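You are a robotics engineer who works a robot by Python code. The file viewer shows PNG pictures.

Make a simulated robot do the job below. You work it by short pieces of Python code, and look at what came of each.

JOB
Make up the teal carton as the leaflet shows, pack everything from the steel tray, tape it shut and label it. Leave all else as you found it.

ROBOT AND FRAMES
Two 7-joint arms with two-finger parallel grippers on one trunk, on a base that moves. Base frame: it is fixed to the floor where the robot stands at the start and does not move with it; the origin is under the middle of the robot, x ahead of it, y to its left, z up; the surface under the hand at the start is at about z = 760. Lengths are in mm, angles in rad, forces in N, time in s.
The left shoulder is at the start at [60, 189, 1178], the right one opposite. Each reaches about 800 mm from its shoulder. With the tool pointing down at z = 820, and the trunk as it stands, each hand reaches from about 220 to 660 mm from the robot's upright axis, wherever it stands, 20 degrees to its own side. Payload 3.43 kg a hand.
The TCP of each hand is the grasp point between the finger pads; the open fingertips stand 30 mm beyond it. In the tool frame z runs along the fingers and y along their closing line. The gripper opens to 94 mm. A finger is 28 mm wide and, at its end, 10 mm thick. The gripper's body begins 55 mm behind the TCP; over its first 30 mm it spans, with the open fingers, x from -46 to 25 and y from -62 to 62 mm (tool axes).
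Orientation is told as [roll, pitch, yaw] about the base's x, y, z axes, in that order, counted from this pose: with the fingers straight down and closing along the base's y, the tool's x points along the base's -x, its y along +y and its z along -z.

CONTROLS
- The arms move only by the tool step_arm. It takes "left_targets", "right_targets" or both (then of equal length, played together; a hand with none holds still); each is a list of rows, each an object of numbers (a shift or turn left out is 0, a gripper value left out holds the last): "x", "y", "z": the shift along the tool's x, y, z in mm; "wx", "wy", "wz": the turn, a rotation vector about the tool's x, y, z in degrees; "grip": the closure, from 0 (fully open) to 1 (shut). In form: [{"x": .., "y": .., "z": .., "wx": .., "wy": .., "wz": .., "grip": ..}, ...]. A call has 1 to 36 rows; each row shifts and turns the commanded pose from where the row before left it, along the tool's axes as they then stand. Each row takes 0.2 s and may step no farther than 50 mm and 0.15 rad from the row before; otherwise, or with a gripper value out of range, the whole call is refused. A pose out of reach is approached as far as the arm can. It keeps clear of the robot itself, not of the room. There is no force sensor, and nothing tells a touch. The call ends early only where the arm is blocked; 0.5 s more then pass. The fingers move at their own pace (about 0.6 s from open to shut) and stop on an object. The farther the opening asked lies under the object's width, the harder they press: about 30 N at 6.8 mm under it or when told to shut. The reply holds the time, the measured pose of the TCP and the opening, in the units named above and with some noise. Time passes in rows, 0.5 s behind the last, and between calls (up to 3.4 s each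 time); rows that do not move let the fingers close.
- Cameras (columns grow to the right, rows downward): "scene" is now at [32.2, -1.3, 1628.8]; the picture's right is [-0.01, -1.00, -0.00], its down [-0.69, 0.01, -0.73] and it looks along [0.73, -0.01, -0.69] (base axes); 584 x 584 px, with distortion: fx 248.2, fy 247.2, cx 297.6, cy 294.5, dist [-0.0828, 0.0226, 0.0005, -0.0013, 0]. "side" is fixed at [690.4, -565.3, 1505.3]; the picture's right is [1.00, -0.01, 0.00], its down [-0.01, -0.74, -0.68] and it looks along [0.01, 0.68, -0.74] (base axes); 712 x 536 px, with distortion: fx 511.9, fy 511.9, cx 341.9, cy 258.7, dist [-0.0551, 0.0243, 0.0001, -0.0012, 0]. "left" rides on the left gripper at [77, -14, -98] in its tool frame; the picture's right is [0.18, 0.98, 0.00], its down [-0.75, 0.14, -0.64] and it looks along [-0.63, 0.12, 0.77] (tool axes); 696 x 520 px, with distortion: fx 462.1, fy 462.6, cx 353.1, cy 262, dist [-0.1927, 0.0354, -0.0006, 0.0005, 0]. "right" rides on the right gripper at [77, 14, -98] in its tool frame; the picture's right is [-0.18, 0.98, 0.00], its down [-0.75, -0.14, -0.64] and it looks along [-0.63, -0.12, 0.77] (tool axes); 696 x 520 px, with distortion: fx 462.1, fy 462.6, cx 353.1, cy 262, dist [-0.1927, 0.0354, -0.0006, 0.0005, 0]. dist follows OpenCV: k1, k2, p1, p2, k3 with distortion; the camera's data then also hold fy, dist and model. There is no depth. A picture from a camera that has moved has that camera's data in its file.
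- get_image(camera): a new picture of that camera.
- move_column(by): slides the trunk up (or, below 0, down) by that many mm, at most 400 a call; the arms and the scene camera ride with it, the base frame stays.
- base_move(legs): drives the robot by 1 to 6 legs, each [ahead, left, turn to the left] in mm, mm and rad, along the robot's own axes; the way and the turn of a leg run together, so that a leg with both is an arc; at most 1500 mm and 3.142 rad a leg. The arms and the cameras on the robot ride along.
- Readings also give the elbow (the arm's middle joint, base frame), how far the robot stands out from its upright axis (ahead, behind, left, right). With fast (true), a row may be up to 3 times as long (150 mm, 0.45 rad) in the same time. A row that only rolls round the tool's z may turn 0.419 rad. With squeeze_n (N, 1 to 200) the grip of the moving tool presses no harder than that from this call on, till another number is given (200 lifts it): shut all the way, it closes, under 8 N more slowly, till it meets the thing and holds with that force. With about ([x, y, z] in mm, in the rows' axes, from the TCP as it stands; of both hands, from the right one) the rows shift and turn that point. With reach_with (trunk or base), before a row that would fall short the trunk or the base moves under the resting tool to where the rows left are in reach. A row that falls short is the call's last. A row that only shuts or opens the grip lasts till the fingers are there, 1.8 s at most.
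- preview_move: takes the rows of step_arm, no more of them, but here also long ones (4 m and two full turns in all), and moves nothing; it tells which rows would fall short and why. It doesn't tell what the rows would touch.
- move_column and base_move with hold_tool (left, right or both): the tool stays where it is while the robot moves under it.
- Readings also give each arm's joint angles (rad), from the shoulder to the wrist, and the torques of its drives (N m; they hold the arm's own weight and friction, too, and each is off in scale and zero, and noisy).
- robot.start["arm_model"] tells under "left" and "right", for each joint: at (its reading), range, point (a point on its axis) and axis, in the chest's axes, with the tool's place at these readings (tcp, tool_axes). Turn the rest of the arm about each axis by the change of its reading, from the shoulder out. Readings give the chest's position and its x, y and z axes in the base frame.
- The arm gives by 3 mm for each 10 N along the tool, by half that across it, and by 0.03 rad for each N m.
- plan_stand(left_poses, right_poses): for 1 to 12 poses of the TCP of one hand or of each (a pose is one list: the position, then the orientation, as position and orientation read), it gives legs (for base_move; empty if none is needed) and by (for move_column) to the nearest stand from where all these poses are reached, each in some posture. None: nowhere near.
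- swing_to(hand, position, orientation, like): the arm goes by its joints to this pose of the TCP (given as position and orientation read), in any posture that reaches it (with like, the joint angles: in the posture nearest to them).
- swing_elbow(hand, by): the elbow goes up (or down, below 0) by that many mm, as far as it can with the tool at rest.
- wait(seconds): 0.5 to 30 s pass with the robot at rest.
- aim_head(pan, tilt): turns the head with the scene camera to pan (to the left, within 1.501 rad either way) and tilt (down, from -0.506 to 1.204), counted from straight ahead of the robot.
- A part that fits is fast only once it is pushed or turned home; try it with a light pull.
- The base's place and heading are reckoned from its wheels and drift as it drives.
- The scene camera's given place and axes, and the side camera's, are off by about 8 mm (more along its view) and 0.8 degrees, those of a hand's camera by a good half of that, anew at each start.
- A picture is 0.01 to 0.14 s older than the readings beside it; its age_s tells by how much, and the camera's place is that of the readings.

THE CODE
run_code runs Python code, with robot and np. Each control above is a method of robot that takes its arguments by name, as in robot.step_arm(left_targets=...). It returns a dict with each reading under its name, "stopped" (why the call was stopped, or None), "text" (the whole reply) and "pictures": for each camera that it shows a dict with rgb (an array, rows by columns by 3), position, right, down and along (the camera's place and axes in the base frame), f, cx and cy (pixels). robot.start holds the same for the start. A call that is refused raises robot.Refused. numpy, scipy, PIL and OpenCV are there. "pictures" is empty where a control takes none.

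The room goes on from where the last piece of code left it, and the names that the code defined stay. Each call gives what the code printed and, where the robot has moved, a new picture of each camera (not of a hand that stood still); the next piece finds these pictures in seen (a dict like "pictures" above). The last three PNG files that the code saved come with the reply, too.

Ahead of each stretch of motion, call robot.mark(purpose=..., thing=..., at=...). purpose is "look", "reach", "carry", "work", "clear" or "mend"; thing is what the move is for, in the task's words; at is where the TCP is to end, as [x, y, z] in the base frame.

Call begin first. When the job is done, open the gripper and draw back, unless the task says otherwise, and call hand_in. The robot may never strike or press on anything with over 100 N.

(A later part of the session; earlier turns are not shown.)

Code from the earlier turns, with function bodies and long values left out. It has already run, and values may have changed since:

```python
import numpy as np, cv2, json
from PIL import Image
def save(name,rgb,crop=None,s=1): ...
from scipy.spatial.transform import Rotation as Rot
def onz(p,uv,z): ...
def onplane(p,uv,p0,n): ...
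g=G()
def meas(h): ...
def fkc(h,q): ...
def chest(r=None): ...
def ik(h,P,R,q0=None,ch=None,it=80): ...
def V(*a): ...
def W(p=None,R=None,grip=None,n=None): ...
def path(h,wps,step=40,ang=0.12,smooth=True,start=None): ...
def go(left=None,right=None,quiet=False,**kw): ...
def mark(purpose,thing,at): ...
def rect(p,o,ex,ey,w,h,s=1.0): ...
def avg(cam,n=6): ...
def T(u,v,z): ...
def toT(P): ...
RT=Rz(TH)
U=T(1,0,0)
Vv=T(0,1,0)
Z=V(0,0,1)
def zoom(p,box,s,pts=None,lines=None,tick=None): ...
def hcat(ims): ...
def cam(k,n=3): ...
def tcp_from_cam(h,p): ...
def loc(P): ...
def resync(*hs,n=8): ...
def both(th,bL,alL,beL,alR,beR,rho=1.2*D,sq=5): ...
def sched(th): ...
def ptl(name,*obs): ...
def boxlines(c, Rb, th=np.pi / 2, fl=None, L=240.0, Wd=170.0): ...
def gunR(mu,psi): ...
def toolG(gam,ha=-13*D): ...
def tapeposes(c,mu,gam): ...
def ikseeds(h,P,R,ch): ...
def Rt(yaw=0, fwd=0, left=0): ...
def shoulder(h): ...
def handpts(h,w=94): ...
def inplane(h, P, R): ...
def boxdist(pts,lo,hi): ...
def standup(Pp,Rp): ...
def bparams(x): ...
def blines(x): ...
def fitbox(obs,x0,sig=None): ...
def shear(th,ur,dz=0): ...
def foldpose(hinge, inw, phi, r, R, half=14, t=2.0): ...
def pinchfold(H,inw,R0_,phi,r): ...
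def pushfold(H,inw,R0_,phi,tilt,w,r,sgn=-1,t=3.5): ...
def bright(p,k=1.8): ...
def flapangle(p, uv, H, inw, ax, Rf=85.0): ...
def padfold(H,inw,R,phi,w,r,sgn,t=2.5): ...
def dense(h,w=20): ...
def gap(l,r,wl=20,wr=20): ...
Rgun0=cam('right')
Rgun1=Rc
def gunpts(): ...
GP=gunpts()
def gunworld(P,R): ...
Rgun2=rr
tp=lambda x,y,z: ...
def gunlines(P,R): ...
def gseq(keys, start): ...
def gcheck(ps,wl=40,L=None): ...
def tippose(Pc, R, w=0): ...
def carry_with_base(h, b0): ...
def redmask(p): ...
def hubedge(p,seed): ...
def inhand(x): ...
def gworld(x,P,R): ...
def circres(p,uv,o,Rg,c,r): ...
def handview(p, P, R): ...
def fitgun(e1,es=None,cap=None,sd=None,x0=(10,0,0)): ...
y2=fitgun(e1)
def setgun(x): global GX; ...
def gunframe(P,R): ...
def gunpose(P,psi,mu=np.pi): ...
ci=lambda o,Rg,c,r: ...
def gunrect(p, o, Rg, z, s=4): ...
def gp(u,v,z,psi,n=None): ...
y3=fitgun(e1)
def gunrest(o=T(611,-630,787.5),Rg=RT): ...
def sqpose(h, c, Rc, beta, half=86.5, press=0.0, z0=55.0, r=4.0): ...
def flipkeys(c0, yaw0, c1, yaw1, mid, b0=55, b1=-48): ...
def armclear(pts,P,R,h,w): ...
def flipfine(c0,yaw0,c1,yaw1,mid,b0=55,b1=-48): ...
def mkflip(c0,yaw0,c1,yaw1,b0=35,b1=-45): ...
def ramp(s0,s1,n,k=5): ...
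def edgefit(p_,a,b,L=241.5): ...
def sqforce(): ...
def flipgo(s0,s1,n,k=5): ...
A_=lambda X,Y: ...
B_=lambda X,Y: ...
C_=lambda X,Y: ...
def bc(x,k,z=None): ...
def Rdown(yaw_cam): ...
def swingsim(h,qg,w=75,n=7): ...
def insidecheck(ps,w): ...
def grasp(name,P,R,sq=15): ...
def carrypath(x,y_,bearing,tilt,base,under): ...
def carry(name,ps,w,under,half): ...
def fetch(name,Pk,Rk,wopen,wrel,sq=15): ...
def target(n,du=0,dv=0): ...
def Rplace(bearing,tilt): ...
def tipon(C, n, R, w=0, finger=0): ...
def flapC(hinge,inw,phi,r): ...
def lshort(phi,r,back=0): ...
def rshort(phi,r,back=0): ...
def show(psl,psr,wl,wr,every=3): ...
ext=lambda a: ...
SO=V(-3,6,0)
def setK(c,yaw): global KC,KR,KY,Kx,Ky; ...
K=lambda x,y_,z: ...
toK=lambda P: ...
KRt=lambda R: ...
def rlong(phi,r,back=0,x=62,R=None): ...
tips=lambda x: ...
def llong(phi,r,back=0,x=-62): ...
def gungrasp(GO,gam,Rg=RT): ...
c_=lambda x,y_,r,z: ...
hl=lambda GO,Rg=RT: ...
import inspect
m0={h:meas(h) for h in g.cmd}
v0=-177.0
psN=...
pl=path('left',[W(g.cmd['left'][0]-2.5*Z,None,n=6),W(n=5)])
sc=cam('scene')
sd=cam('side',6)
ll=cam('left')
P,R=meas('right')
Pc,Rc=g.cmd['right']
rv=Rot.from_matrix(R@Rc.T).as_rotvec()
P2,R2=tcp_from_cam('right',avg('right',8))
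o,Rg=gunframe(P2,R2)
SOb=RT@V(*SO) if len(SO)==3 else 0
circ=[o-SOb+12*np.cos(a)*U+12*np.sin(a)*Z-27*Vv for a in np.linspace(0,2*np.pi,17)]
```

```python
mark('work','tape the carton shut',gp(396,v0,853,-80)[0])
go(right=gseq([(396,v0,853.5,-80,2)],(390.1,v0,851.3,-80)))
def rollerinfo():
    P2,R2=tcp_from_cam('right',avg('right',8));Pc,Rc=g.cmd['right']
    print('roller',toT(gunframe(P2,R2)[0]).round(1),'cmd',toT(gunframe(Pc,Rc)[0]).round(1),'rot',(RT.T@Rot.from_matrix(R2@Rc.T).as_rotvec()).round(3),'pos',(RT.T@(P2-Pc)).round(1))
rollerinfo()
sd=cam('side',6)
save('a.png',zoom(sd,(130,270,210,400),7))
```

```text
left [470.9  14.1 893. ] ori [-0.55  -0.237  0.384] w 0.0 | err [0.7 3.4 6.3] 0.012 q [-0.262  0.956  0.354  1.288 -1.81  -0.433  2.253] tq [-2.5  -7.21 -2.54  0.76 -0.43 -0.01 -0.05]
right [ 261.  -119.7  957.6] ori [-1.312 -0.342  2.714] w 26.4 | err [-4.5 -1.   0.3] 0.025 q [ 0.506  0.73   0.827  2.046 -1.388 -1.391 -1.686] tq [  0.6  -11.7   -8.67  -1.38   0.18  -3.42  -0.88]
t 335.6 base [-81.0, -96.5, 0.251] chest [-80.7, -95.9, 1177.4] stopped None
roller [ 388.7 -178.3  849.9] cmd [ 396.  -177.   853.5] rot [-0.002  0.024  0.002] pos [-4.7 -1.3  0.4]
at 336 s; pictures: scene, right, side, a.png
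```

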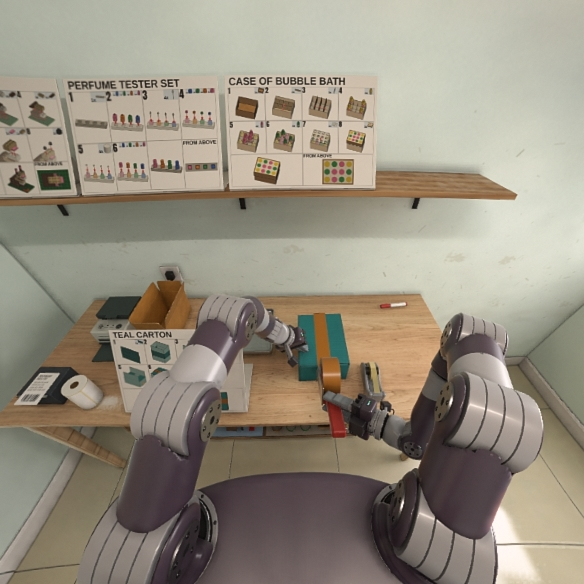

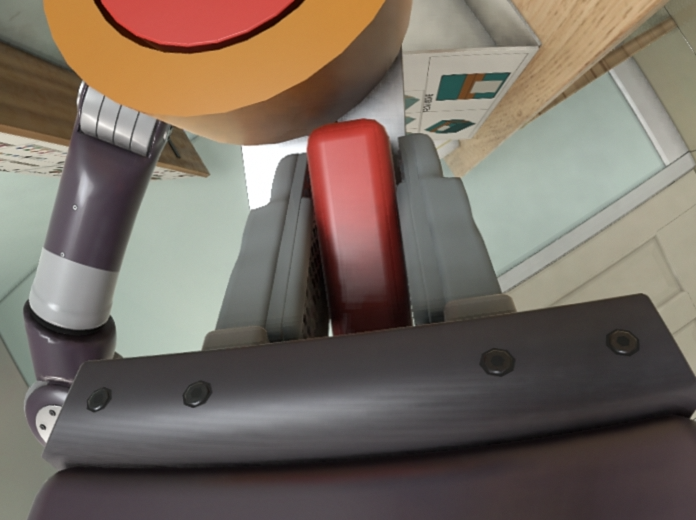

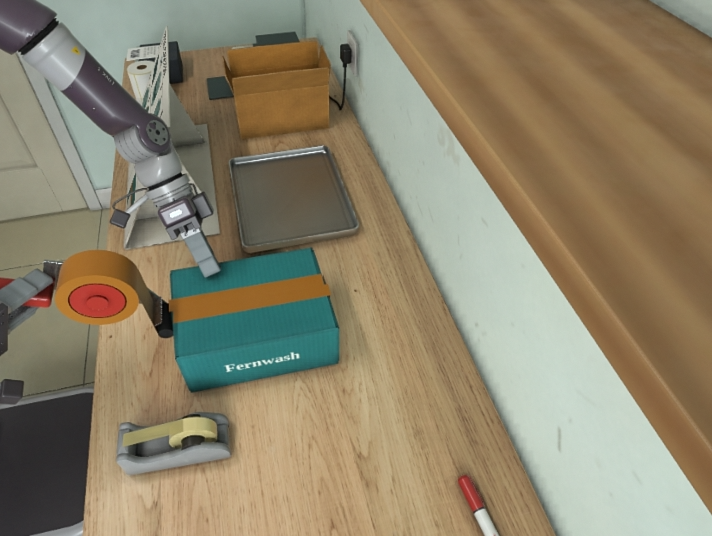

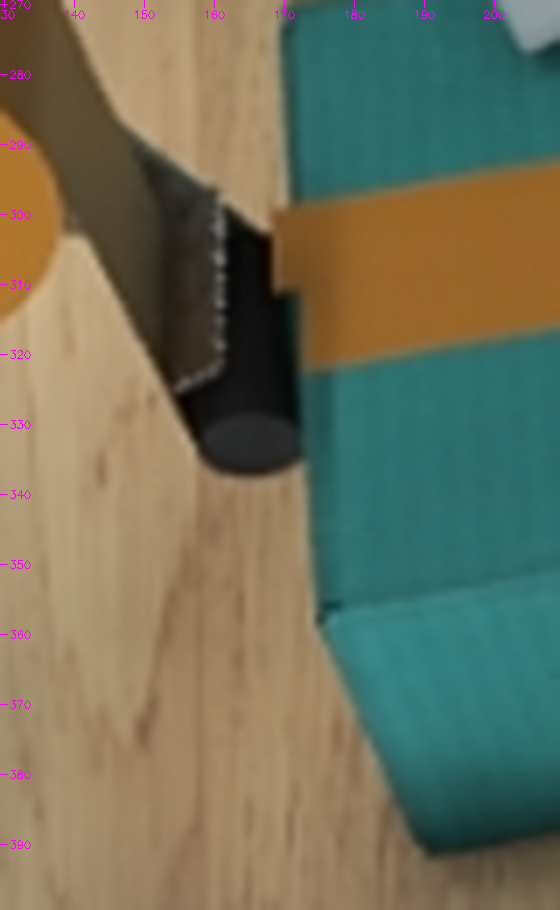

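```python
mark('work','tape the carton shut',gp(394.5,v0,791,-80)[0])
go(right=gseq([(394.8,v0,845,-80,1),(394.5,v0,791,-80,7)],(396,v0,853.5,-80)))
rollerinfo()
sd=cam('side',6);sc=cam('scene')
save('a.png',hcat([zoom(sd,(100,240,360,420),4),zoom(sc,(280,300,380,400),7.2)]))
```

```text
left [470.9  14.  893. ] ori [-0.55  -0.235  0.384] w 0.0 | err [0.7 3.3 6.3] 0.011 q [-0.262  0.956  0.354  1.288 -1.81  -0.433  2.255] tq [-1.93 -6.41 -2.66  0.19 -0.42  0.08 -0.07]
right [ 262.3 -118.6  895.6] ori [-1.314 -0.342  2.716] w 26.6 | err [-1.7  0.4  0.8] 0.024 q [ 0.499  0.951  0.864  1.824 -1.375 -1.401 -1.721] tq [  0.36 -12.21  -7.96  -1.42   0.27  -3.3   -0.91]
t 337.7 base [-81.0, -96.5, 0.251] chest [-80.4, -95.8, 1177.4] stopped None
roller [ 389.8 -175.2  788. ] cmd [ 394.5 -177.   791. ] rot [0.001 0.022 0.004] pos [-2.4  1.   0.7]
at 338 s; pictures: scene, right, side, a.png
```

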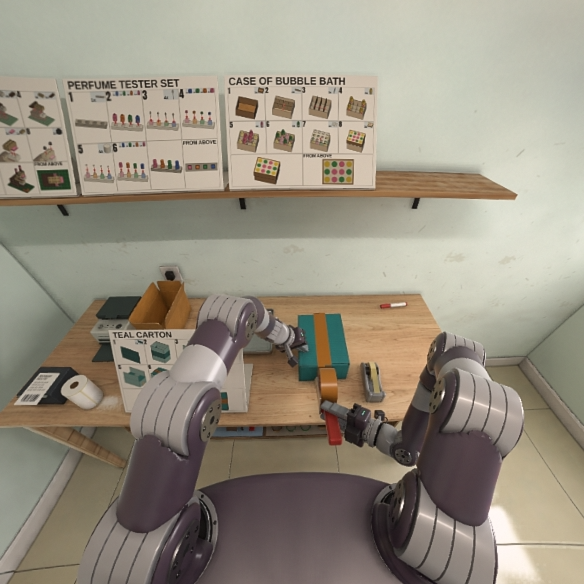

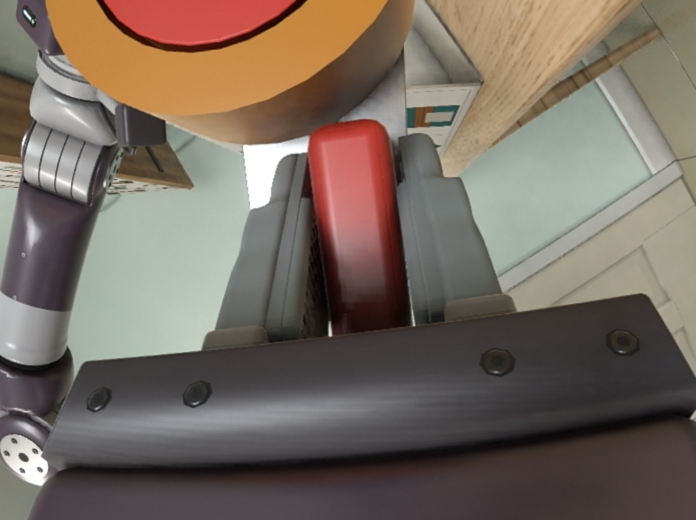

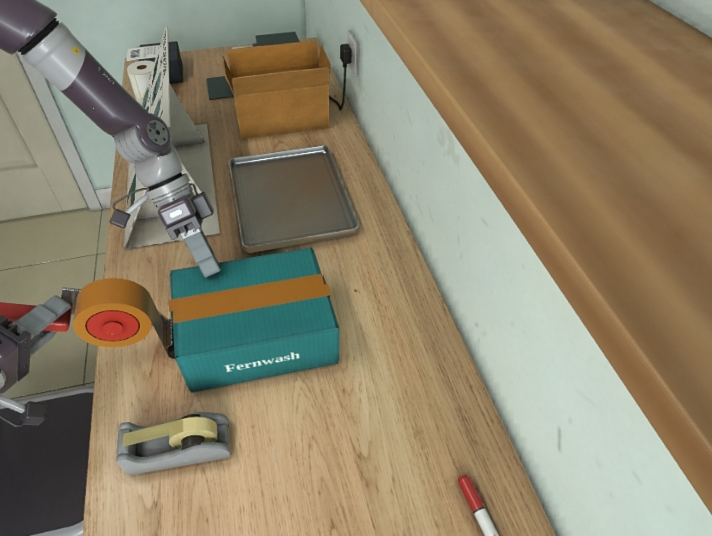

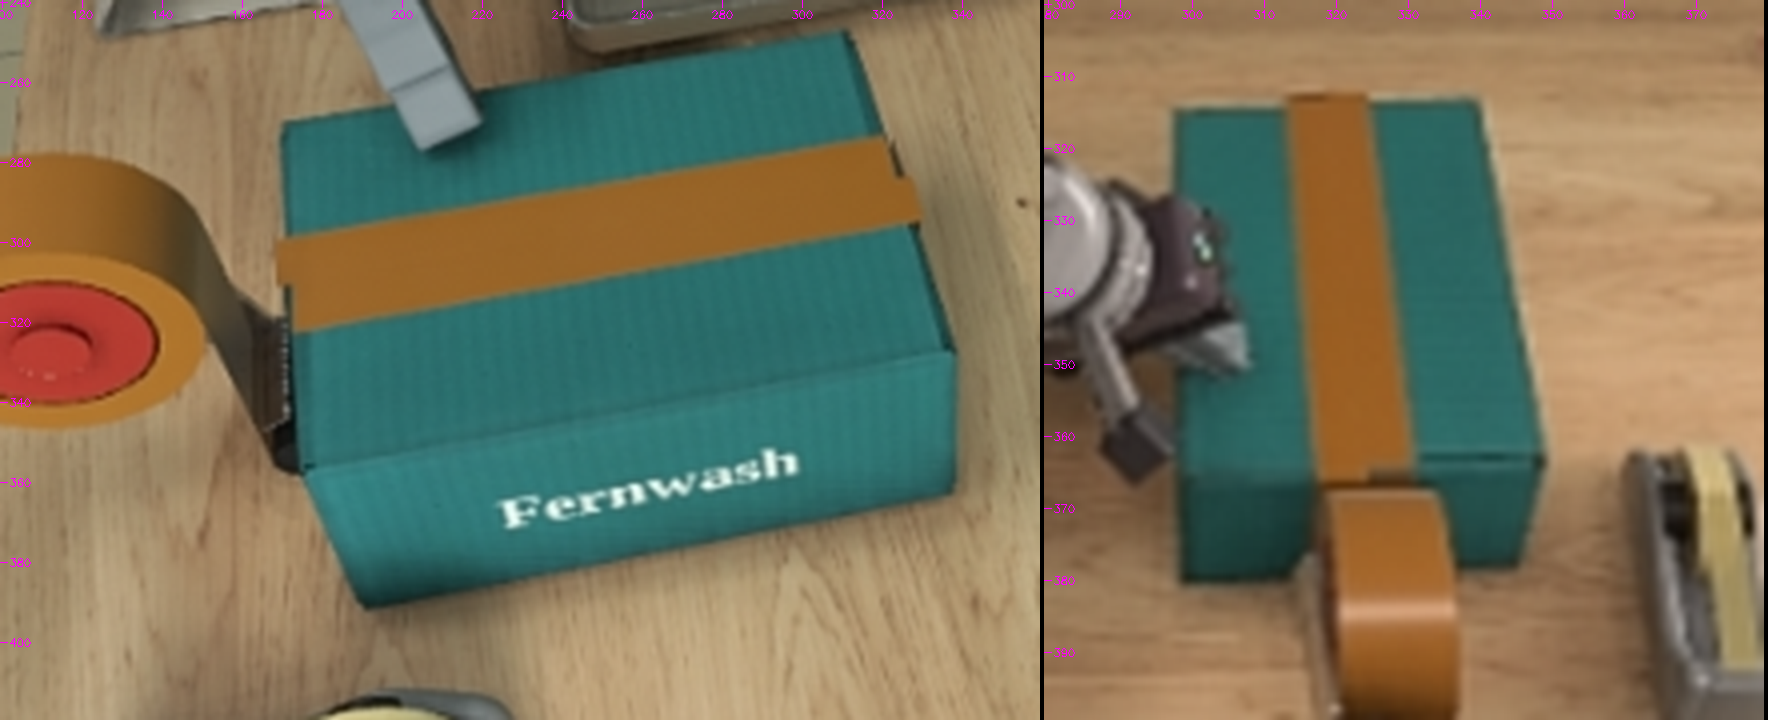

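```python
for u_,ps in [(394.5,-80),(393,-72),(391,-65),(389,-59),(386.5,-53),(384,-50),(375,-49),(362,-47)]:
    x=gp(u_,v0,791,ps);G=np.array([toT(p) for p in gunworld(x[0],x[1])]);m=(G[:,2]<866)&(G[:,2]>805)
    print(u_,ps,G[m][G[m][:,0].argmax()].round(1), 'roll/top-edge', np.hypot(G[:,0]-400.7,G[:,2]-865).min().round(1))
```

```text
394.5 -80 [ 393.  -150.   820.8] roll/top-edge 30.8
393 -72 [ 395.6 -150.   820.7] roll/top-edge 23.1
391 -65 [ 397.2 -150.1  820.2] roll/top-edge 16.2
389 -59 [ 398.3 -150.1  819.5] roll/top-edge 10.4
386.5 -53 [ 398.7 -150.1  818.4] roll/top-edge 5.2
384 -50 [ 397.6 -150.2  817.7] roll/top-edge 3.7
375 -49 [ 389.1 -150.2  817.5] roll/top-edge 10.3
362 -47 [ 377.  -150.2  817. ] roll/top-edge 14.4
at 338 s; pictures: none, as the robot has not moved
```

```python
psC=gseq([(393,v0,791,-70,2),(390.5,v0,791,-60,2),(387.5,v0,791,-53,2),(379,v0,791,-50,1),(362,v0,794,-47,2)],(394.5,v0,791,-80))
mark('work','cut the tape',psC[-1][0])
go(right=psC)
rollerinfo()
sd=cam('side',6);sc=cam('scene')
save('a.png',hcat([zoom(sd,(100,240,360,420),4),zoom(sc,(280,300,380,400),7.2)]))
```

```text
left [471.   14.  892.9] ori [-0.551 -0.234  0.382] w 0.0 | err [0.8 3.3 6.2] 0.01 q [-0.262  0.955  0.354  1.29  -1.812 -0.435  2.255] tq [-1.46 -6.92 -2.39 -0.08 -0.44  0.36 -0.04]
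right [ 311.7 -107.6  970.4] ori [-0.865 -0.735  2.469] w 26.3 | err [-2.1  0.1 -1.7] 0.008 q [ 0.339  0.611  0.524  2.096 -1.457 -1.077 -0.799] tq [  0.15 -10.99  -8.06  -0.96  -0.05  -2.12  -0.23]
t 340.7 base [-80.9, -96.5, 0.251] chest [-81.0, -95.6, 1178.6] stopped None
roller [ 360.1 -178.   795.3] cmd [ 362. -177.  794.] rot [-0.003 -0.005 -0.003] pos [-2.9 -0.2  0.9]
at 341 s; pictures: scene, right, side, a.png
```

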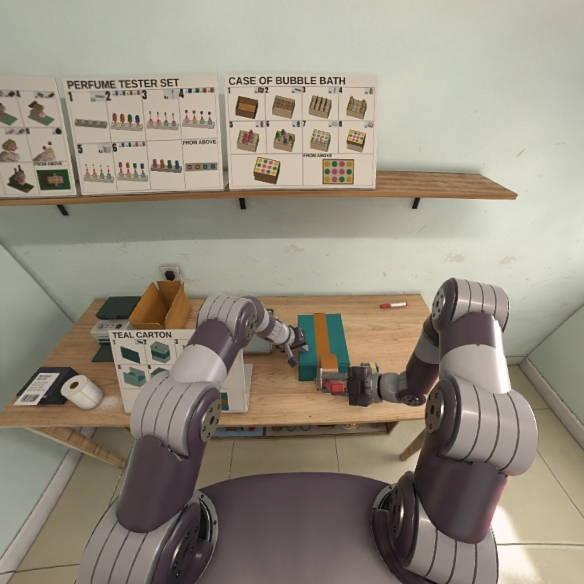

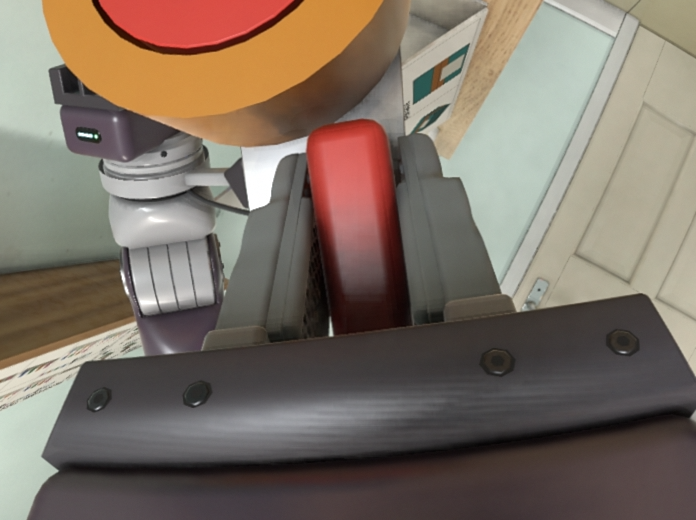

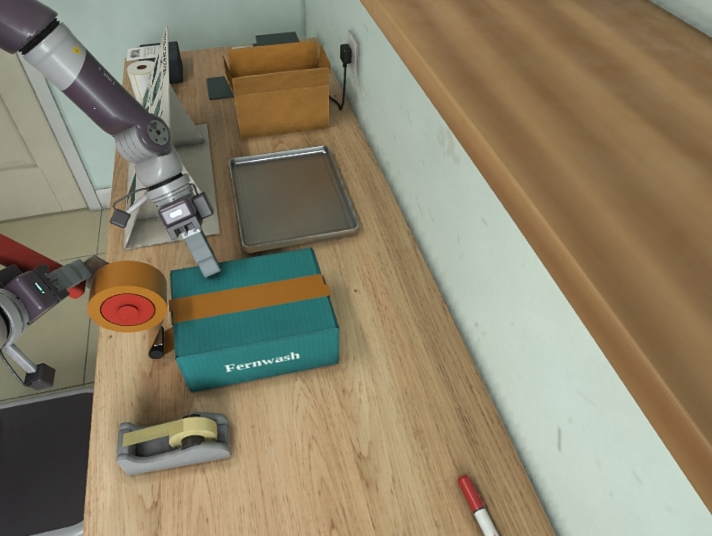

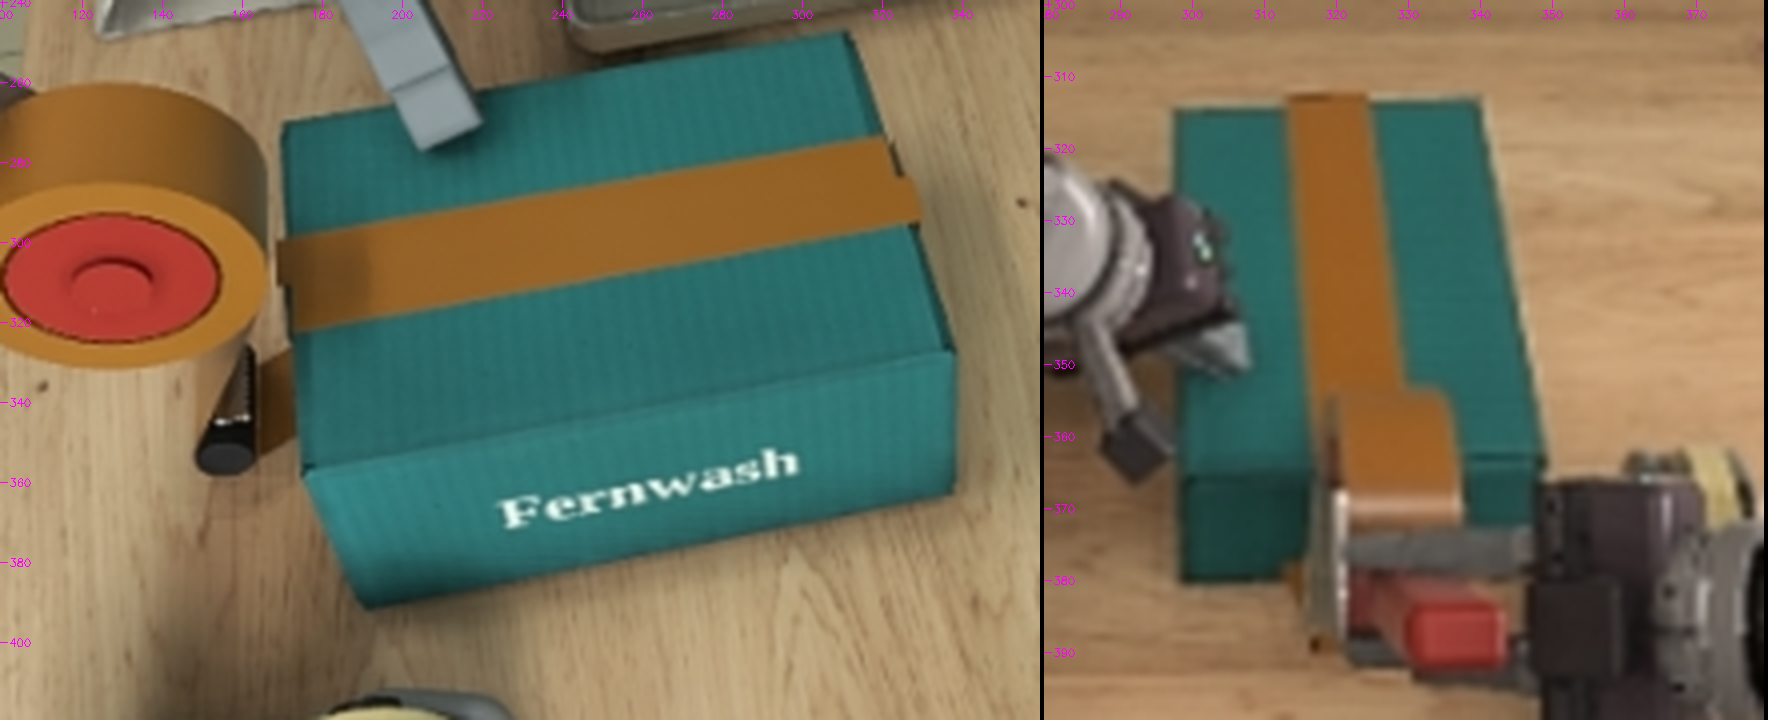

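```python
ps=gseq([(384,v0,800,-49,2),(391.5,v0,799,-49,2),(391.5,v0,796,-49,1)],(362,v0,794,-47))
mark('mend','cut the tape',ps[-1][0])
go(right=ps)
rollerinfo()
sd=cam('side',6);sc=cam('scene')
save('a.png',hcat([zoom(sd,(100,240,360,420),4),zoom(sc,(280,300,380,400),7.2)]))
```

```text
left [470.8  13.9 893.1] ori [-0.548 -0.241  0.385] w 0.0 | err [0.6 3.2 6.4] 0.015 q [-0.262  0.958  0.356  1.285 -1.806 -0.429  2.25 ] tq [-2.86 -6.96 -2.3   0.44 -0.48 -0.41 -0.06]
right [ 328.2 -105.6  974.3] ori [-0.894 -0.724  2.502] w 26.3 | err [-8.2 -3.7  3.2] 0.011 q [ 0.326  0.637  0.497  2.04  -1.478 -1.086 -0.759] tq [  1.17 -10.75 -10.64  -5.59   2.5   -0.72  -0.39]
t 342.2 base [-81.0, -96.5, 0.251] chest [-82.8, -95.2, 1177.3] stopped None
roller [ 381.6 -176.1  799.5] cmd [ 391.5 -177.   796. ] rot [0.003 0.004 0.009] pos [-9.1 -0.4  3.9]
at 342 s; pictures: scene, right, side, a.png
```

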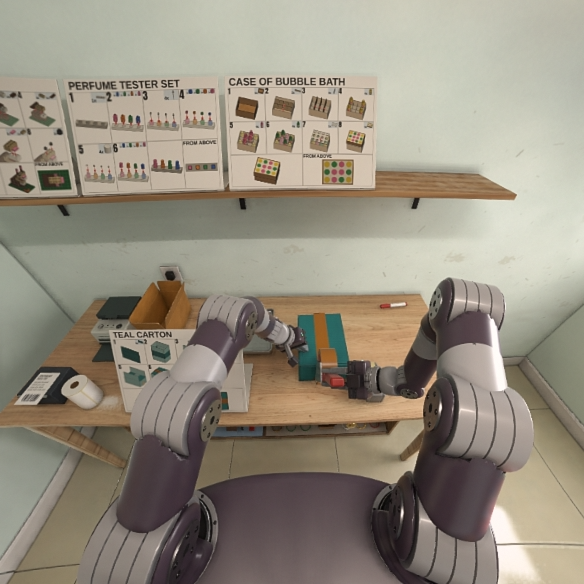

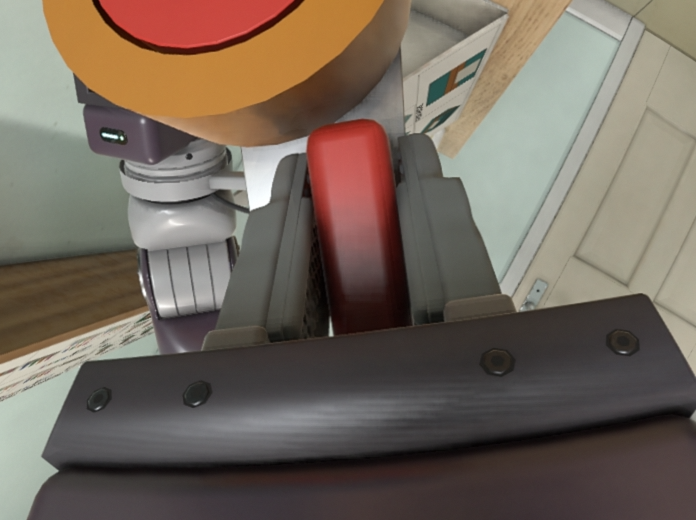

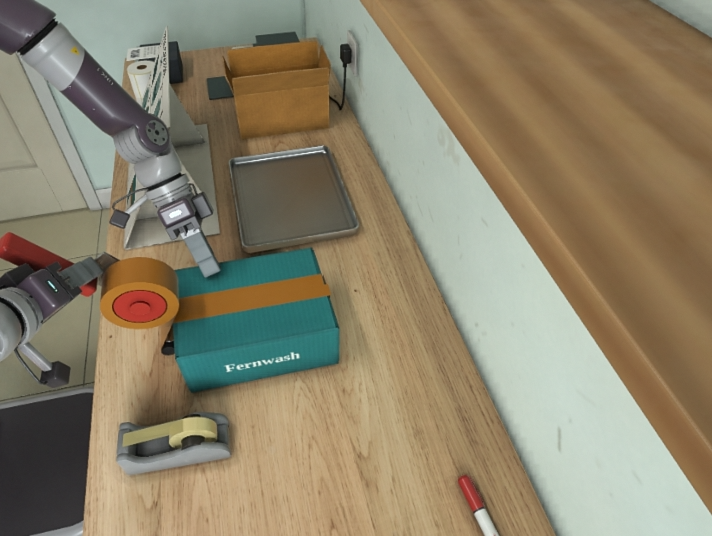

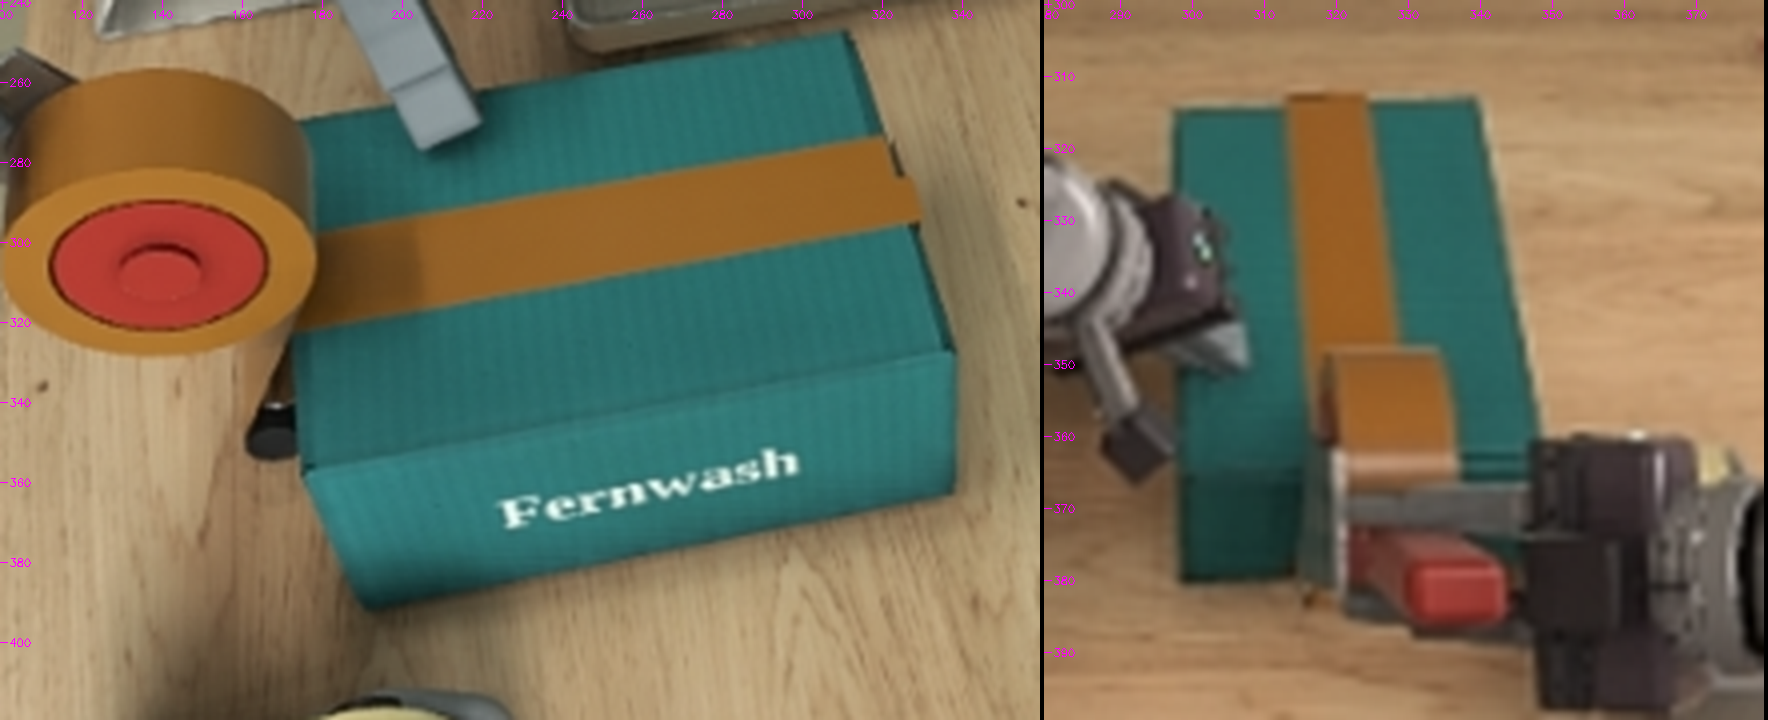

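```python
save('a.png',hcat([gunrect(Rgun0,T(611,-630,787.5),RT,-25.5),gunrect(Rgun0,T(611,-630,787.5),RT,25.5)]))
save('b.png',Rgun0['rgb'],s=1.5)
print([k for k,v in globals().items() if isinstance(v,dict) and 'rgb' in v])
print(GP.round()[:: max(1,len(GP)//60)])
```

```text
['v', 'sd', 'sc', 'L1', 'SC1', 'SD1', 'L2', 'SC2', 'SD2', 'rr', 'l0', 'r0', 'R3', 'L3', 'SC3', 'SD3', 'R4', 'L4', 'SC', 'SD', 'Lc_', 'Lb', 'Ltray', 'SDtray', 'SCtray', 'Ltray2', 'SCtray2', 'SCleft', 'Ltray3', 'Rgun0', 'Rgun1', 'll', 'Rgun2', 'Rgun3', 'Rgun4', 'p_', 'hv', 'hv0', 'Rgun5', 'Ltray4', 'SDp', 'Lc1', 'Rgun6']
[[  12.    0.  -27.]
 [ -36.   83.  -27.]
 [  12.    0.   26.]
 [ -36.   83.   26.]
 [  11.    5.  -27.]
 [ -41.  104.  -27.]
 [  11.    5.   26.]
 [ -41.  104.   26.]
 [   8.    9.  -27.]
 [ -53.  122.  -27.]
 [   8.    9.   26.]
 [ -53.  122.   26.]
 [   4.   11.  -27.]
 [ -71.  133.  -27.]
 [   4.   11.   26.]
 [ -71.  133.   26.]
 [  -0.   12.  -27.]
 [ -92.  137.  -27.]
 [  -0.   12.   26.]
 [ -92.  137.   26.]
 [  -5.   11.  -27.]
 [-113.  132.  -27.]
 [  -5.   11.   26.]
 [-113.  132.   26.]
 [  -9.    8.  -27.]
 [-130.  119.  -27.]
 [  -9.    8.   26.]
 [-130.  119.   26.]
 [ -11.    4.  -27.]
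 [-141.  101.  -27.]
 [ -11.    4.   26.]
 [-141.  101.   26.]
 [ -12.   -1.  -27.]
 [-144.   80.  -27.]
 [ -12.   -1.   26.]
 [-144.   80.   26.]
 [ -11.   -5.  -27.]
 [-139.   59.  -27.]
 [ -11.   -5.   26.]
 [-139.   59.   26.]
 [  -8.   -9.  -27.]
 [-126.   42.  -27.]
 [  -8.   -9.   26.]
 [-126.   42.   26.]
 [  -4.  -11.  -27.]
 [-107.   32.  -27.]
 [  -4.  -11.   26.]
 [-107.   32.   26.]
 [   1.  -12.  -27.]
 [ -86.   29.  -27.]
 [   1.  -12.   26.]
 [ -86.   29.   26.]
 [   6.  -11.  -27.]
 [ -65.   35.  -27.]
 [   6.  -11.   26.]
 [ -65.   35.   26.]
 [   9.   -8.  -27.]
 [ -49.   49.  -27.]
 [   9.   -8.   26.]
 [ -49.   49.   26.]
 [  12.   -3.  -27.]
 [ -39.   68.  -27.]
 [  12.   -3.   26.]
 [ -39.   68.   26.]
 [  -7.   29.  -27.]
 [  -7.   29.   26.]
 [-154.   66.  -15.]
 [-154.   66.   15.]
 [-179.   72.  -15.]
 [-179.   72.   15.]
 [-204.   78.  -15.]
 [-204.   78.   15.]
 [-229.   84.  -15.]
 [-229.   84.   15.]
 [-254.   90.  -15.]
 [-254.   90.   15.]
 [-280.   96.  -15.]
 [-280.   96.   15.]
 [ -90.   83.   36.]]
at 342 s; pictures: a.png, b.png
```

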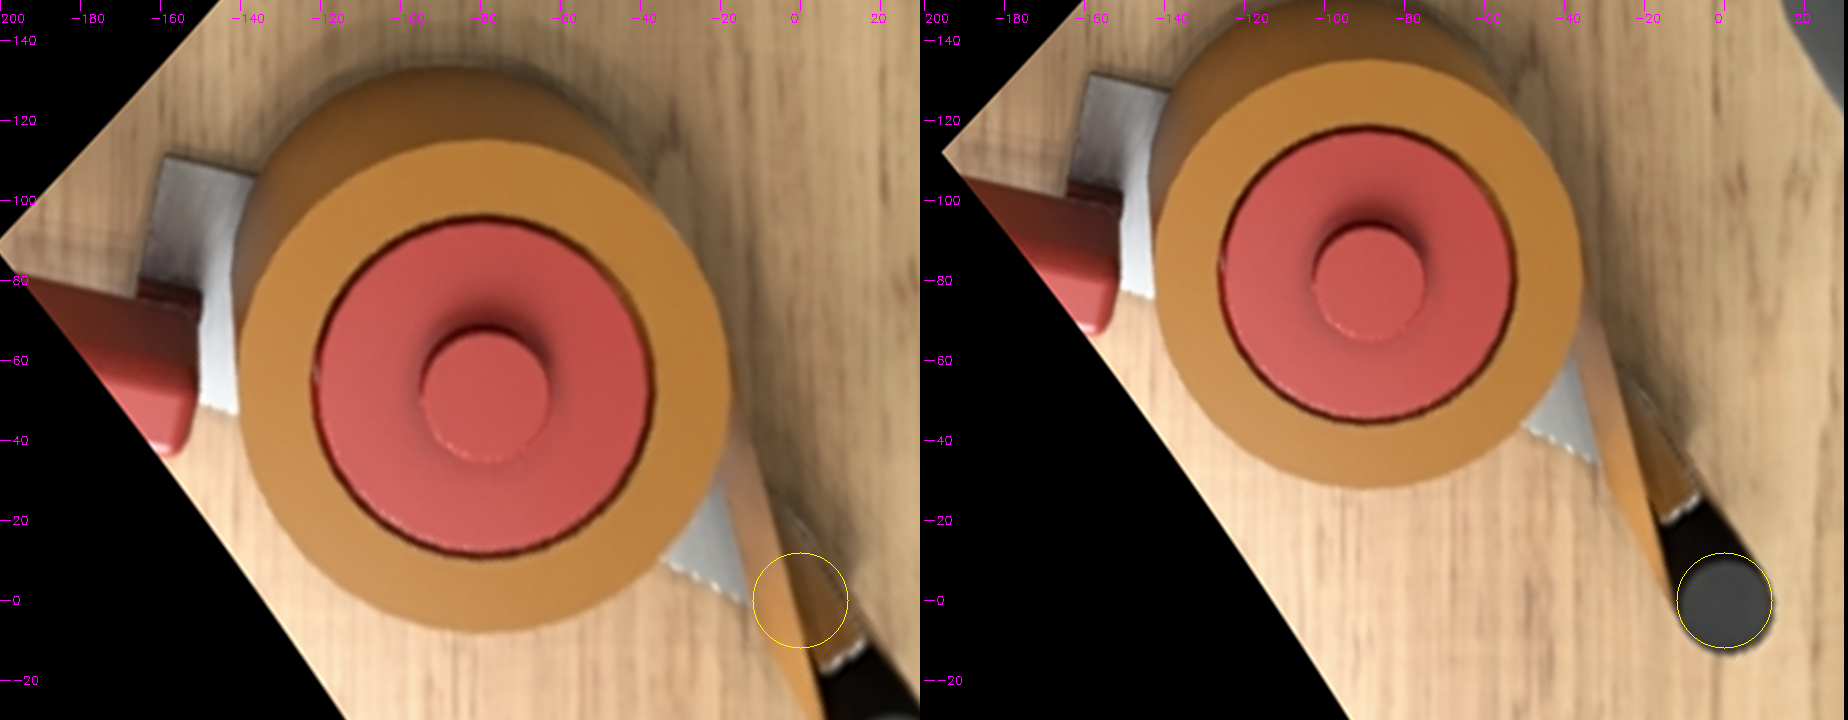

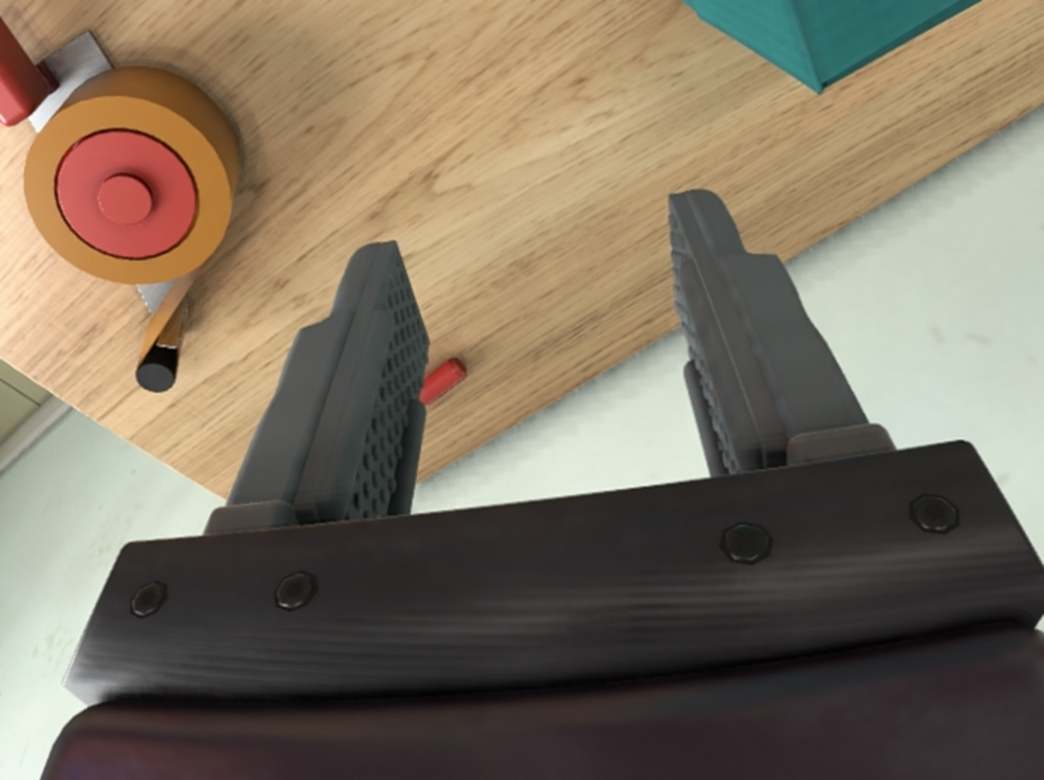

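```python
P,R=tcp_from_cam('right',avg('right',8));o,Rg=gunframe(P,R)
gl=[[p-RT@SO for p in l] for l in gunlines(P,R)]
save('a.png',hcat([zoom(sd,(90,240,200,380),6,lines=gl),zoom(sd,(150,310,190,370),14)]))
rc=toT(onz(sd,(167.3,348.8),799.5));hub=toT(onplane(sd,(139.3,305.5),T(0,rc[1]+1.5,0),Vv))
print('roller cap',rc,'roll centre',hub,'diff',hub-rc,'model',RT.T@Rg@V(-90.5,83,0))
rr=cam('right');hv=handview(rr,P,R);e1=hubedge(hv,(180,25))[::6];print(fitgun(e1)[:3],y2[:3],y3[:3],GX)
```

```text
roller cap [ 377.17  -204.029  799.5  ] roll centre [ 365.531 -202.529  916.322] diff [-11.638   1.5   116.822] model [-13.335  -0.295 122.071]
[  3.3  -0.   -1.9 -89.5  79.   25.1  36.1   0.   -0.    0.   -0.1   0.7] 4.3
[ 3.319 -0.031 -1.891] [11.632 -2.533 -1.461] [11.029 -1.578 -2.675] [ 4.6  0.8 -3. ]
at 342 s; pictures: a.png
```

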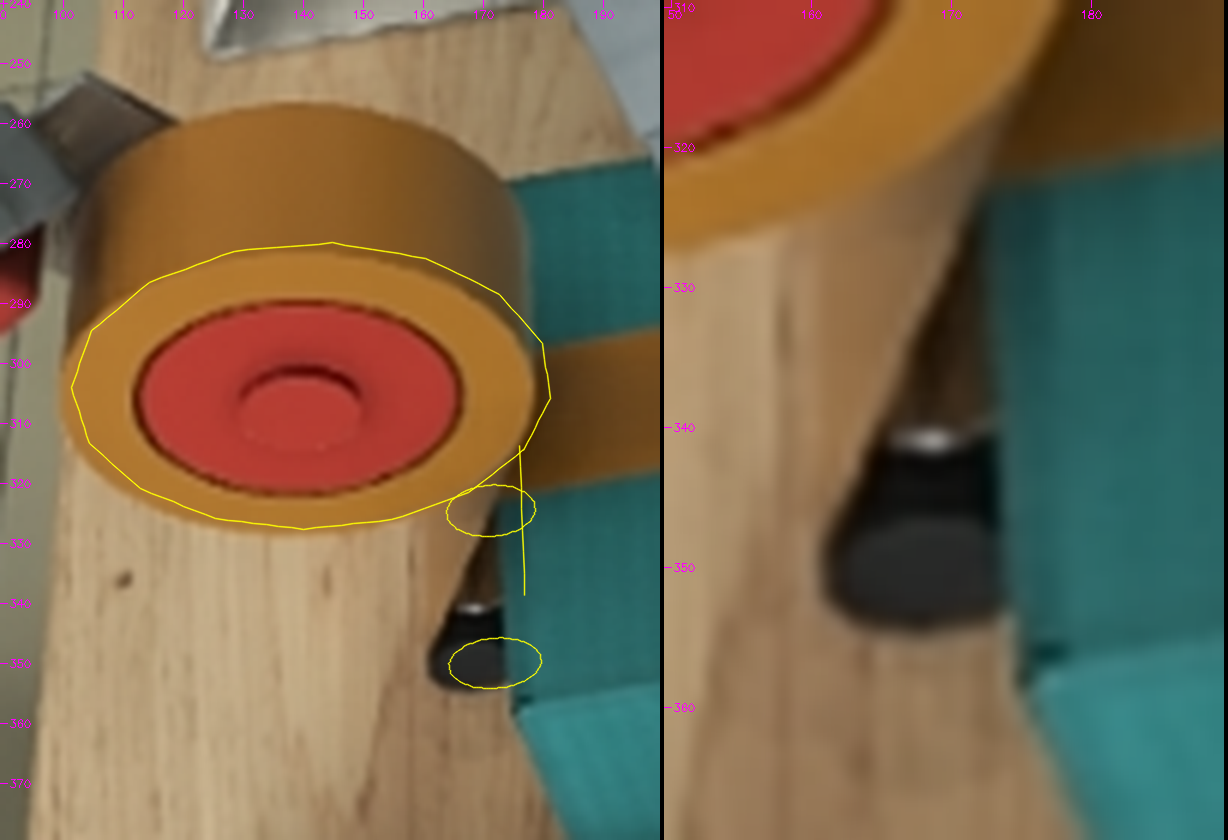

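```python
old=np.array(Image.open('c.png'))[:,:696]
lo=dict(cam('left'));lo['rgb']=old
oo,Rgo=gunframe(*m0['right'])
def gunrect2(p,o,Rg,z,s=5):
    im=rect(p,o+Rg@V(-130,110,z),Rg[:,0],-Rg[:,1],170,140,s).copy()
    for x in range(-120,41,20): cv2.line(im,(int((x+130)*s),0),(int((x+130)*s),10),(255,0,255),1);cv2.putText(im,str(x),(int((x+130)*s)-10,22),0,0.4,(255,0,255),1)
    for y_ in range(-20,111,20): cv2.line(im,(0,int((110-y_)*s)),(10,int((110-y_)*s)),(255,0,255),1);cv2.putText(im,str(y_),(12,int((110-y_)*s)+4),0,0.4,(255,0,255),1)
    cv2.circle(im,(int(130*s),int(110*s)),int(12*s),(255,255,0),1);cv2.circle(im,(int((130-90.5)*s),int((110-83)*s)),int(54*s),(255,255,0),1);return im
save('a.png',gunrect2(lo,oo,Rgo,-29))
for uv in[(160.3,321.5),(153.5,325),(165.2,332.2)]:
    print(uv,toT(onplane(sd,uv,T(0,-207,0),Vv)).round(1),toT(onplane(sd,uv,T(0,-204,0),Vv)).round(1))
save('b.png',hcat([Rgun1['rgb'],Rgun2['rgb']]))
```

```text
(160.3, 321.5) [ 385.3 -207.   876.5] [ 384.4 -204.   872.7]
(153.5, 325) [ 373.9 -207.   871.1] [ 372.9 -204.   867.3]
(165.2, 332.2) [ 385.6 -207.   848.1] [ 384.7 -204.   844.1]
at 342 s; pictures: a.png, b.png
```

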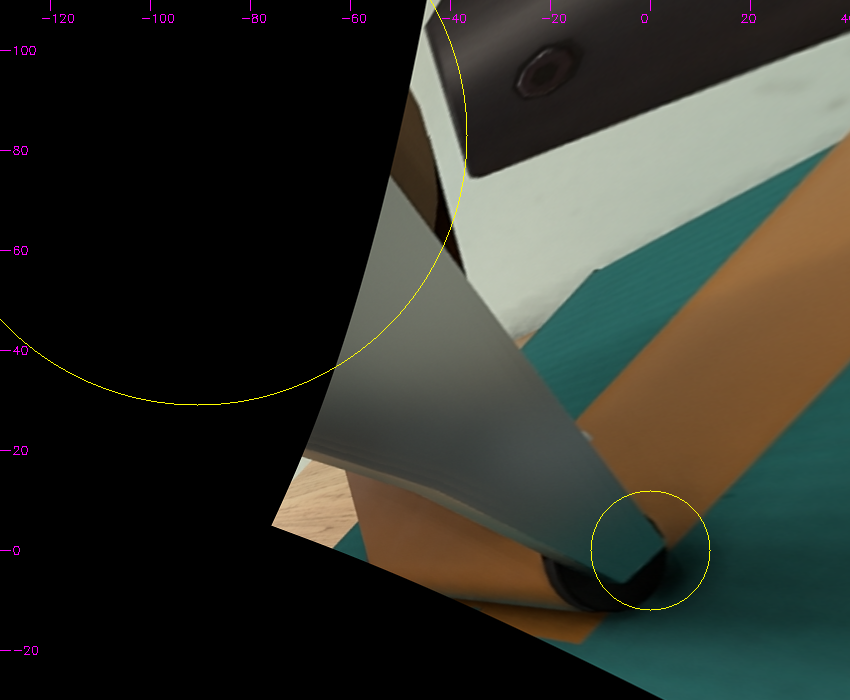

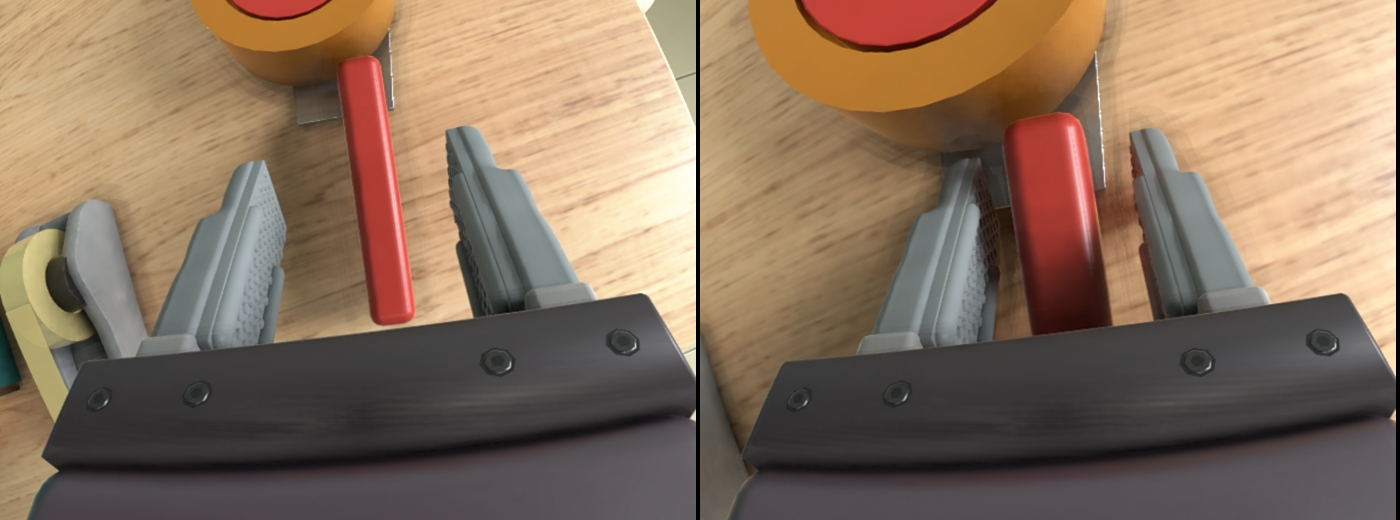

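```python
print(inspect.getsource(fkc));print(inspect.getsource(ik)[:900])
tqs=[]
for i in range(6):
    r=robot.get_image(camera='side')
    if 'right_joint torques' in r: tqs.append(r['right_joint torques'])
print(list(r.keys()),tqs)
```

```text
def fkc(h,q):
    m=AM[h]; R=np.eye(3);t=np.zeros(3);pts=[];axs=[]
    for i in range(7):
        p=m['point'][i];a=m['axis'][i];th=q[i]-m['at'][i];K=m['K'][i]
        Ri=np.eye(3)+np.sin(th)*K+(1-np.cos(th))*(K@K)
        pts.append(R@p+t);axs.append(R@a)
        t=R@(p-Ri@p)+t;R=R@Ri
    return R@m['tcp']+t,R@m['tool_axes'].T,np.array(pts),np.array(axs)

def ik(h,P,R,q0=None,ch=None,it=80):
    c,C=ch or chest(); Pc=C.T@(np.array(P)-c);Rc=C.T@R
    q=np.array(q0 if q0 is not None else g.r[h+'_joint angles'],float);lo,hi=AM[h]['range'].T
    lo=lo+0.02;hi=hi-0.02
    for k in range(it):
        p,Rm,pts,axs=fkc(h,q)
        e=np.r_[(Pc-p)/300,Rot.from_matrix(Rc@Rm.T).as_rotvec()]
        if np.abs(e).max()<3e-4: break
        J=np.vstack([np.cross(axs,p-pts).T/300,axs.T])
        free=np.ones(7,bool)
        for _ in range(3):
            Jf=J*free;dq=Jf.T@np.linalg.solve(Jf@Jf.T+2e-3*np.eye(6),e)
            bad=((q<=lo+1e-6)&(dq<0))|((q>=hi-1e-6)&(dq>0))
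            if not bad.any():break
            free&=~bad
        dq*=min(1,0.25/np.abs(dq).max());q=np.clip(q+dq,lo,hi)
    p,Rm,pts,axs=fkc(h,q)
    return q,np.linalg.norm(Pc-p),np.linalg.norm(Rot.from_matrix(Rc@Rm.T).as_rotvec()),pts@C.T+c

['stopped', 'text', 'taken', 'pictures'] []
at 342 s; pictures: none, as the robot has not moved
```

```python
q=np.array(g.r['right_joint angles']);c,C=chest();p,Rm,pts,axs=fkc('right',q);pts=pts@C.T+c;axs=axs@C.T
dt=np.array([1.17,-10.75,-10.64,-5.59,2.5,-0.72,-0.39])-np.array([0.15,-10.99,-8.06,-0.96,-0.05,-2.12,-0.23])
sig=np.array([0.8,0.8,0.6,0.6,0.15,0.15,0.06])
o,Rg=gunframe(*meas('right'))
for dv in(28,0,-25):
  for hh in(0,25,45,65,85):
    x=o+U*20+Z*hh+Vv*dv
    J=np.cross(axs,(x-pts)/1000)@RT
    f,res,_,_=np.linalg.lstsq(J/sig[:,None],-dt/sig,rcond=None)
    print(dv,hh,f.round(1),res.round(1))
```

```text
28 0 [-9.6  0.7 10.6] [37.]
28 25 [-11.2   0.   11.1] [16.9]
28 45 [-12.5  -0.5  11.2] [5.3]
28 65 [-13.6  -1.   10.9] [0.2]
28 85 [-14.4  -1.4  10.3] [4.3]
0 0 [-9.7  1.6 11.1] [43.6]
0 25 [-11.4   1.1  11.7] [22.5]
0 45 [-12.7   0.7  11.8] [9.1]
0 65 [-14.    0.2  11.6] [1.3]
0 85 [-15.   -0.1  11. ] [1.5]
-25 0 [-9.7  2.5 11.6] [49.1]
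-25 25 [-11.5   2.1  12.2] [27.7]
-25 45 [-12.9   1.8  12.4] [13.4]
-25 65 [-14.2   1.5  12.2] [3.7]
-25 85 [-15.3   1.3  11.5] [1.2]
at 342 s; pictures: none, as the robot has not moved
```

```python
ps=gseq([(381,v0,799,-50,1),(368,v0,808,-52,2)],(391.5,v0,796,-49))
mark('mend','cut the tape',ps[-1][0])
go(right=ps)
rollerinfo();tqfree=np.array(g.r['right_joint torques'])
sd=cam('side',6);sc=cam('scene')
save('a.png',hcat([zoom(sd,(110,280,210,380),7.2),zoom(sc,(280,300,380,400),7.2)]))
```

```text
left [471.1  13.9 892.8] ori [-0.552 -0.232  0.383] w 0.0 | err [0.9 3.2 6.1] 0.011 q [-0.262  0.955  0.353  1.29  -1.813 -0.435  2.257] tq [-1.49 -6.86 -2.85  0.3  -0.49  0.36 -0.02]
right [ 302.5 -110.8  978.6] ori [-0.951 -0.684  2.528] w 26.3 | err [-2.3 -1.1  0.4] 0.002 q [ 0.365  0.578  0.571  2.124 -1.433 -1.117 -0.927] tq [ -0.12 -10.2   -8.11  -0.82  -0.22  -2.05  -0.19]
t 343.2 base [-80.8, -96.4, 0.251] chest [-80.6, -95.4, 1177.3] stopped None
roller [ 365.9 -178.2  811.1] cmd [ 368. -177.  808.] rot [ 0.001 -0.003 -0.   ] pos [-2.6 -1.4  2.9]
at 343 s; pictures: scene, right, side, a.png
```

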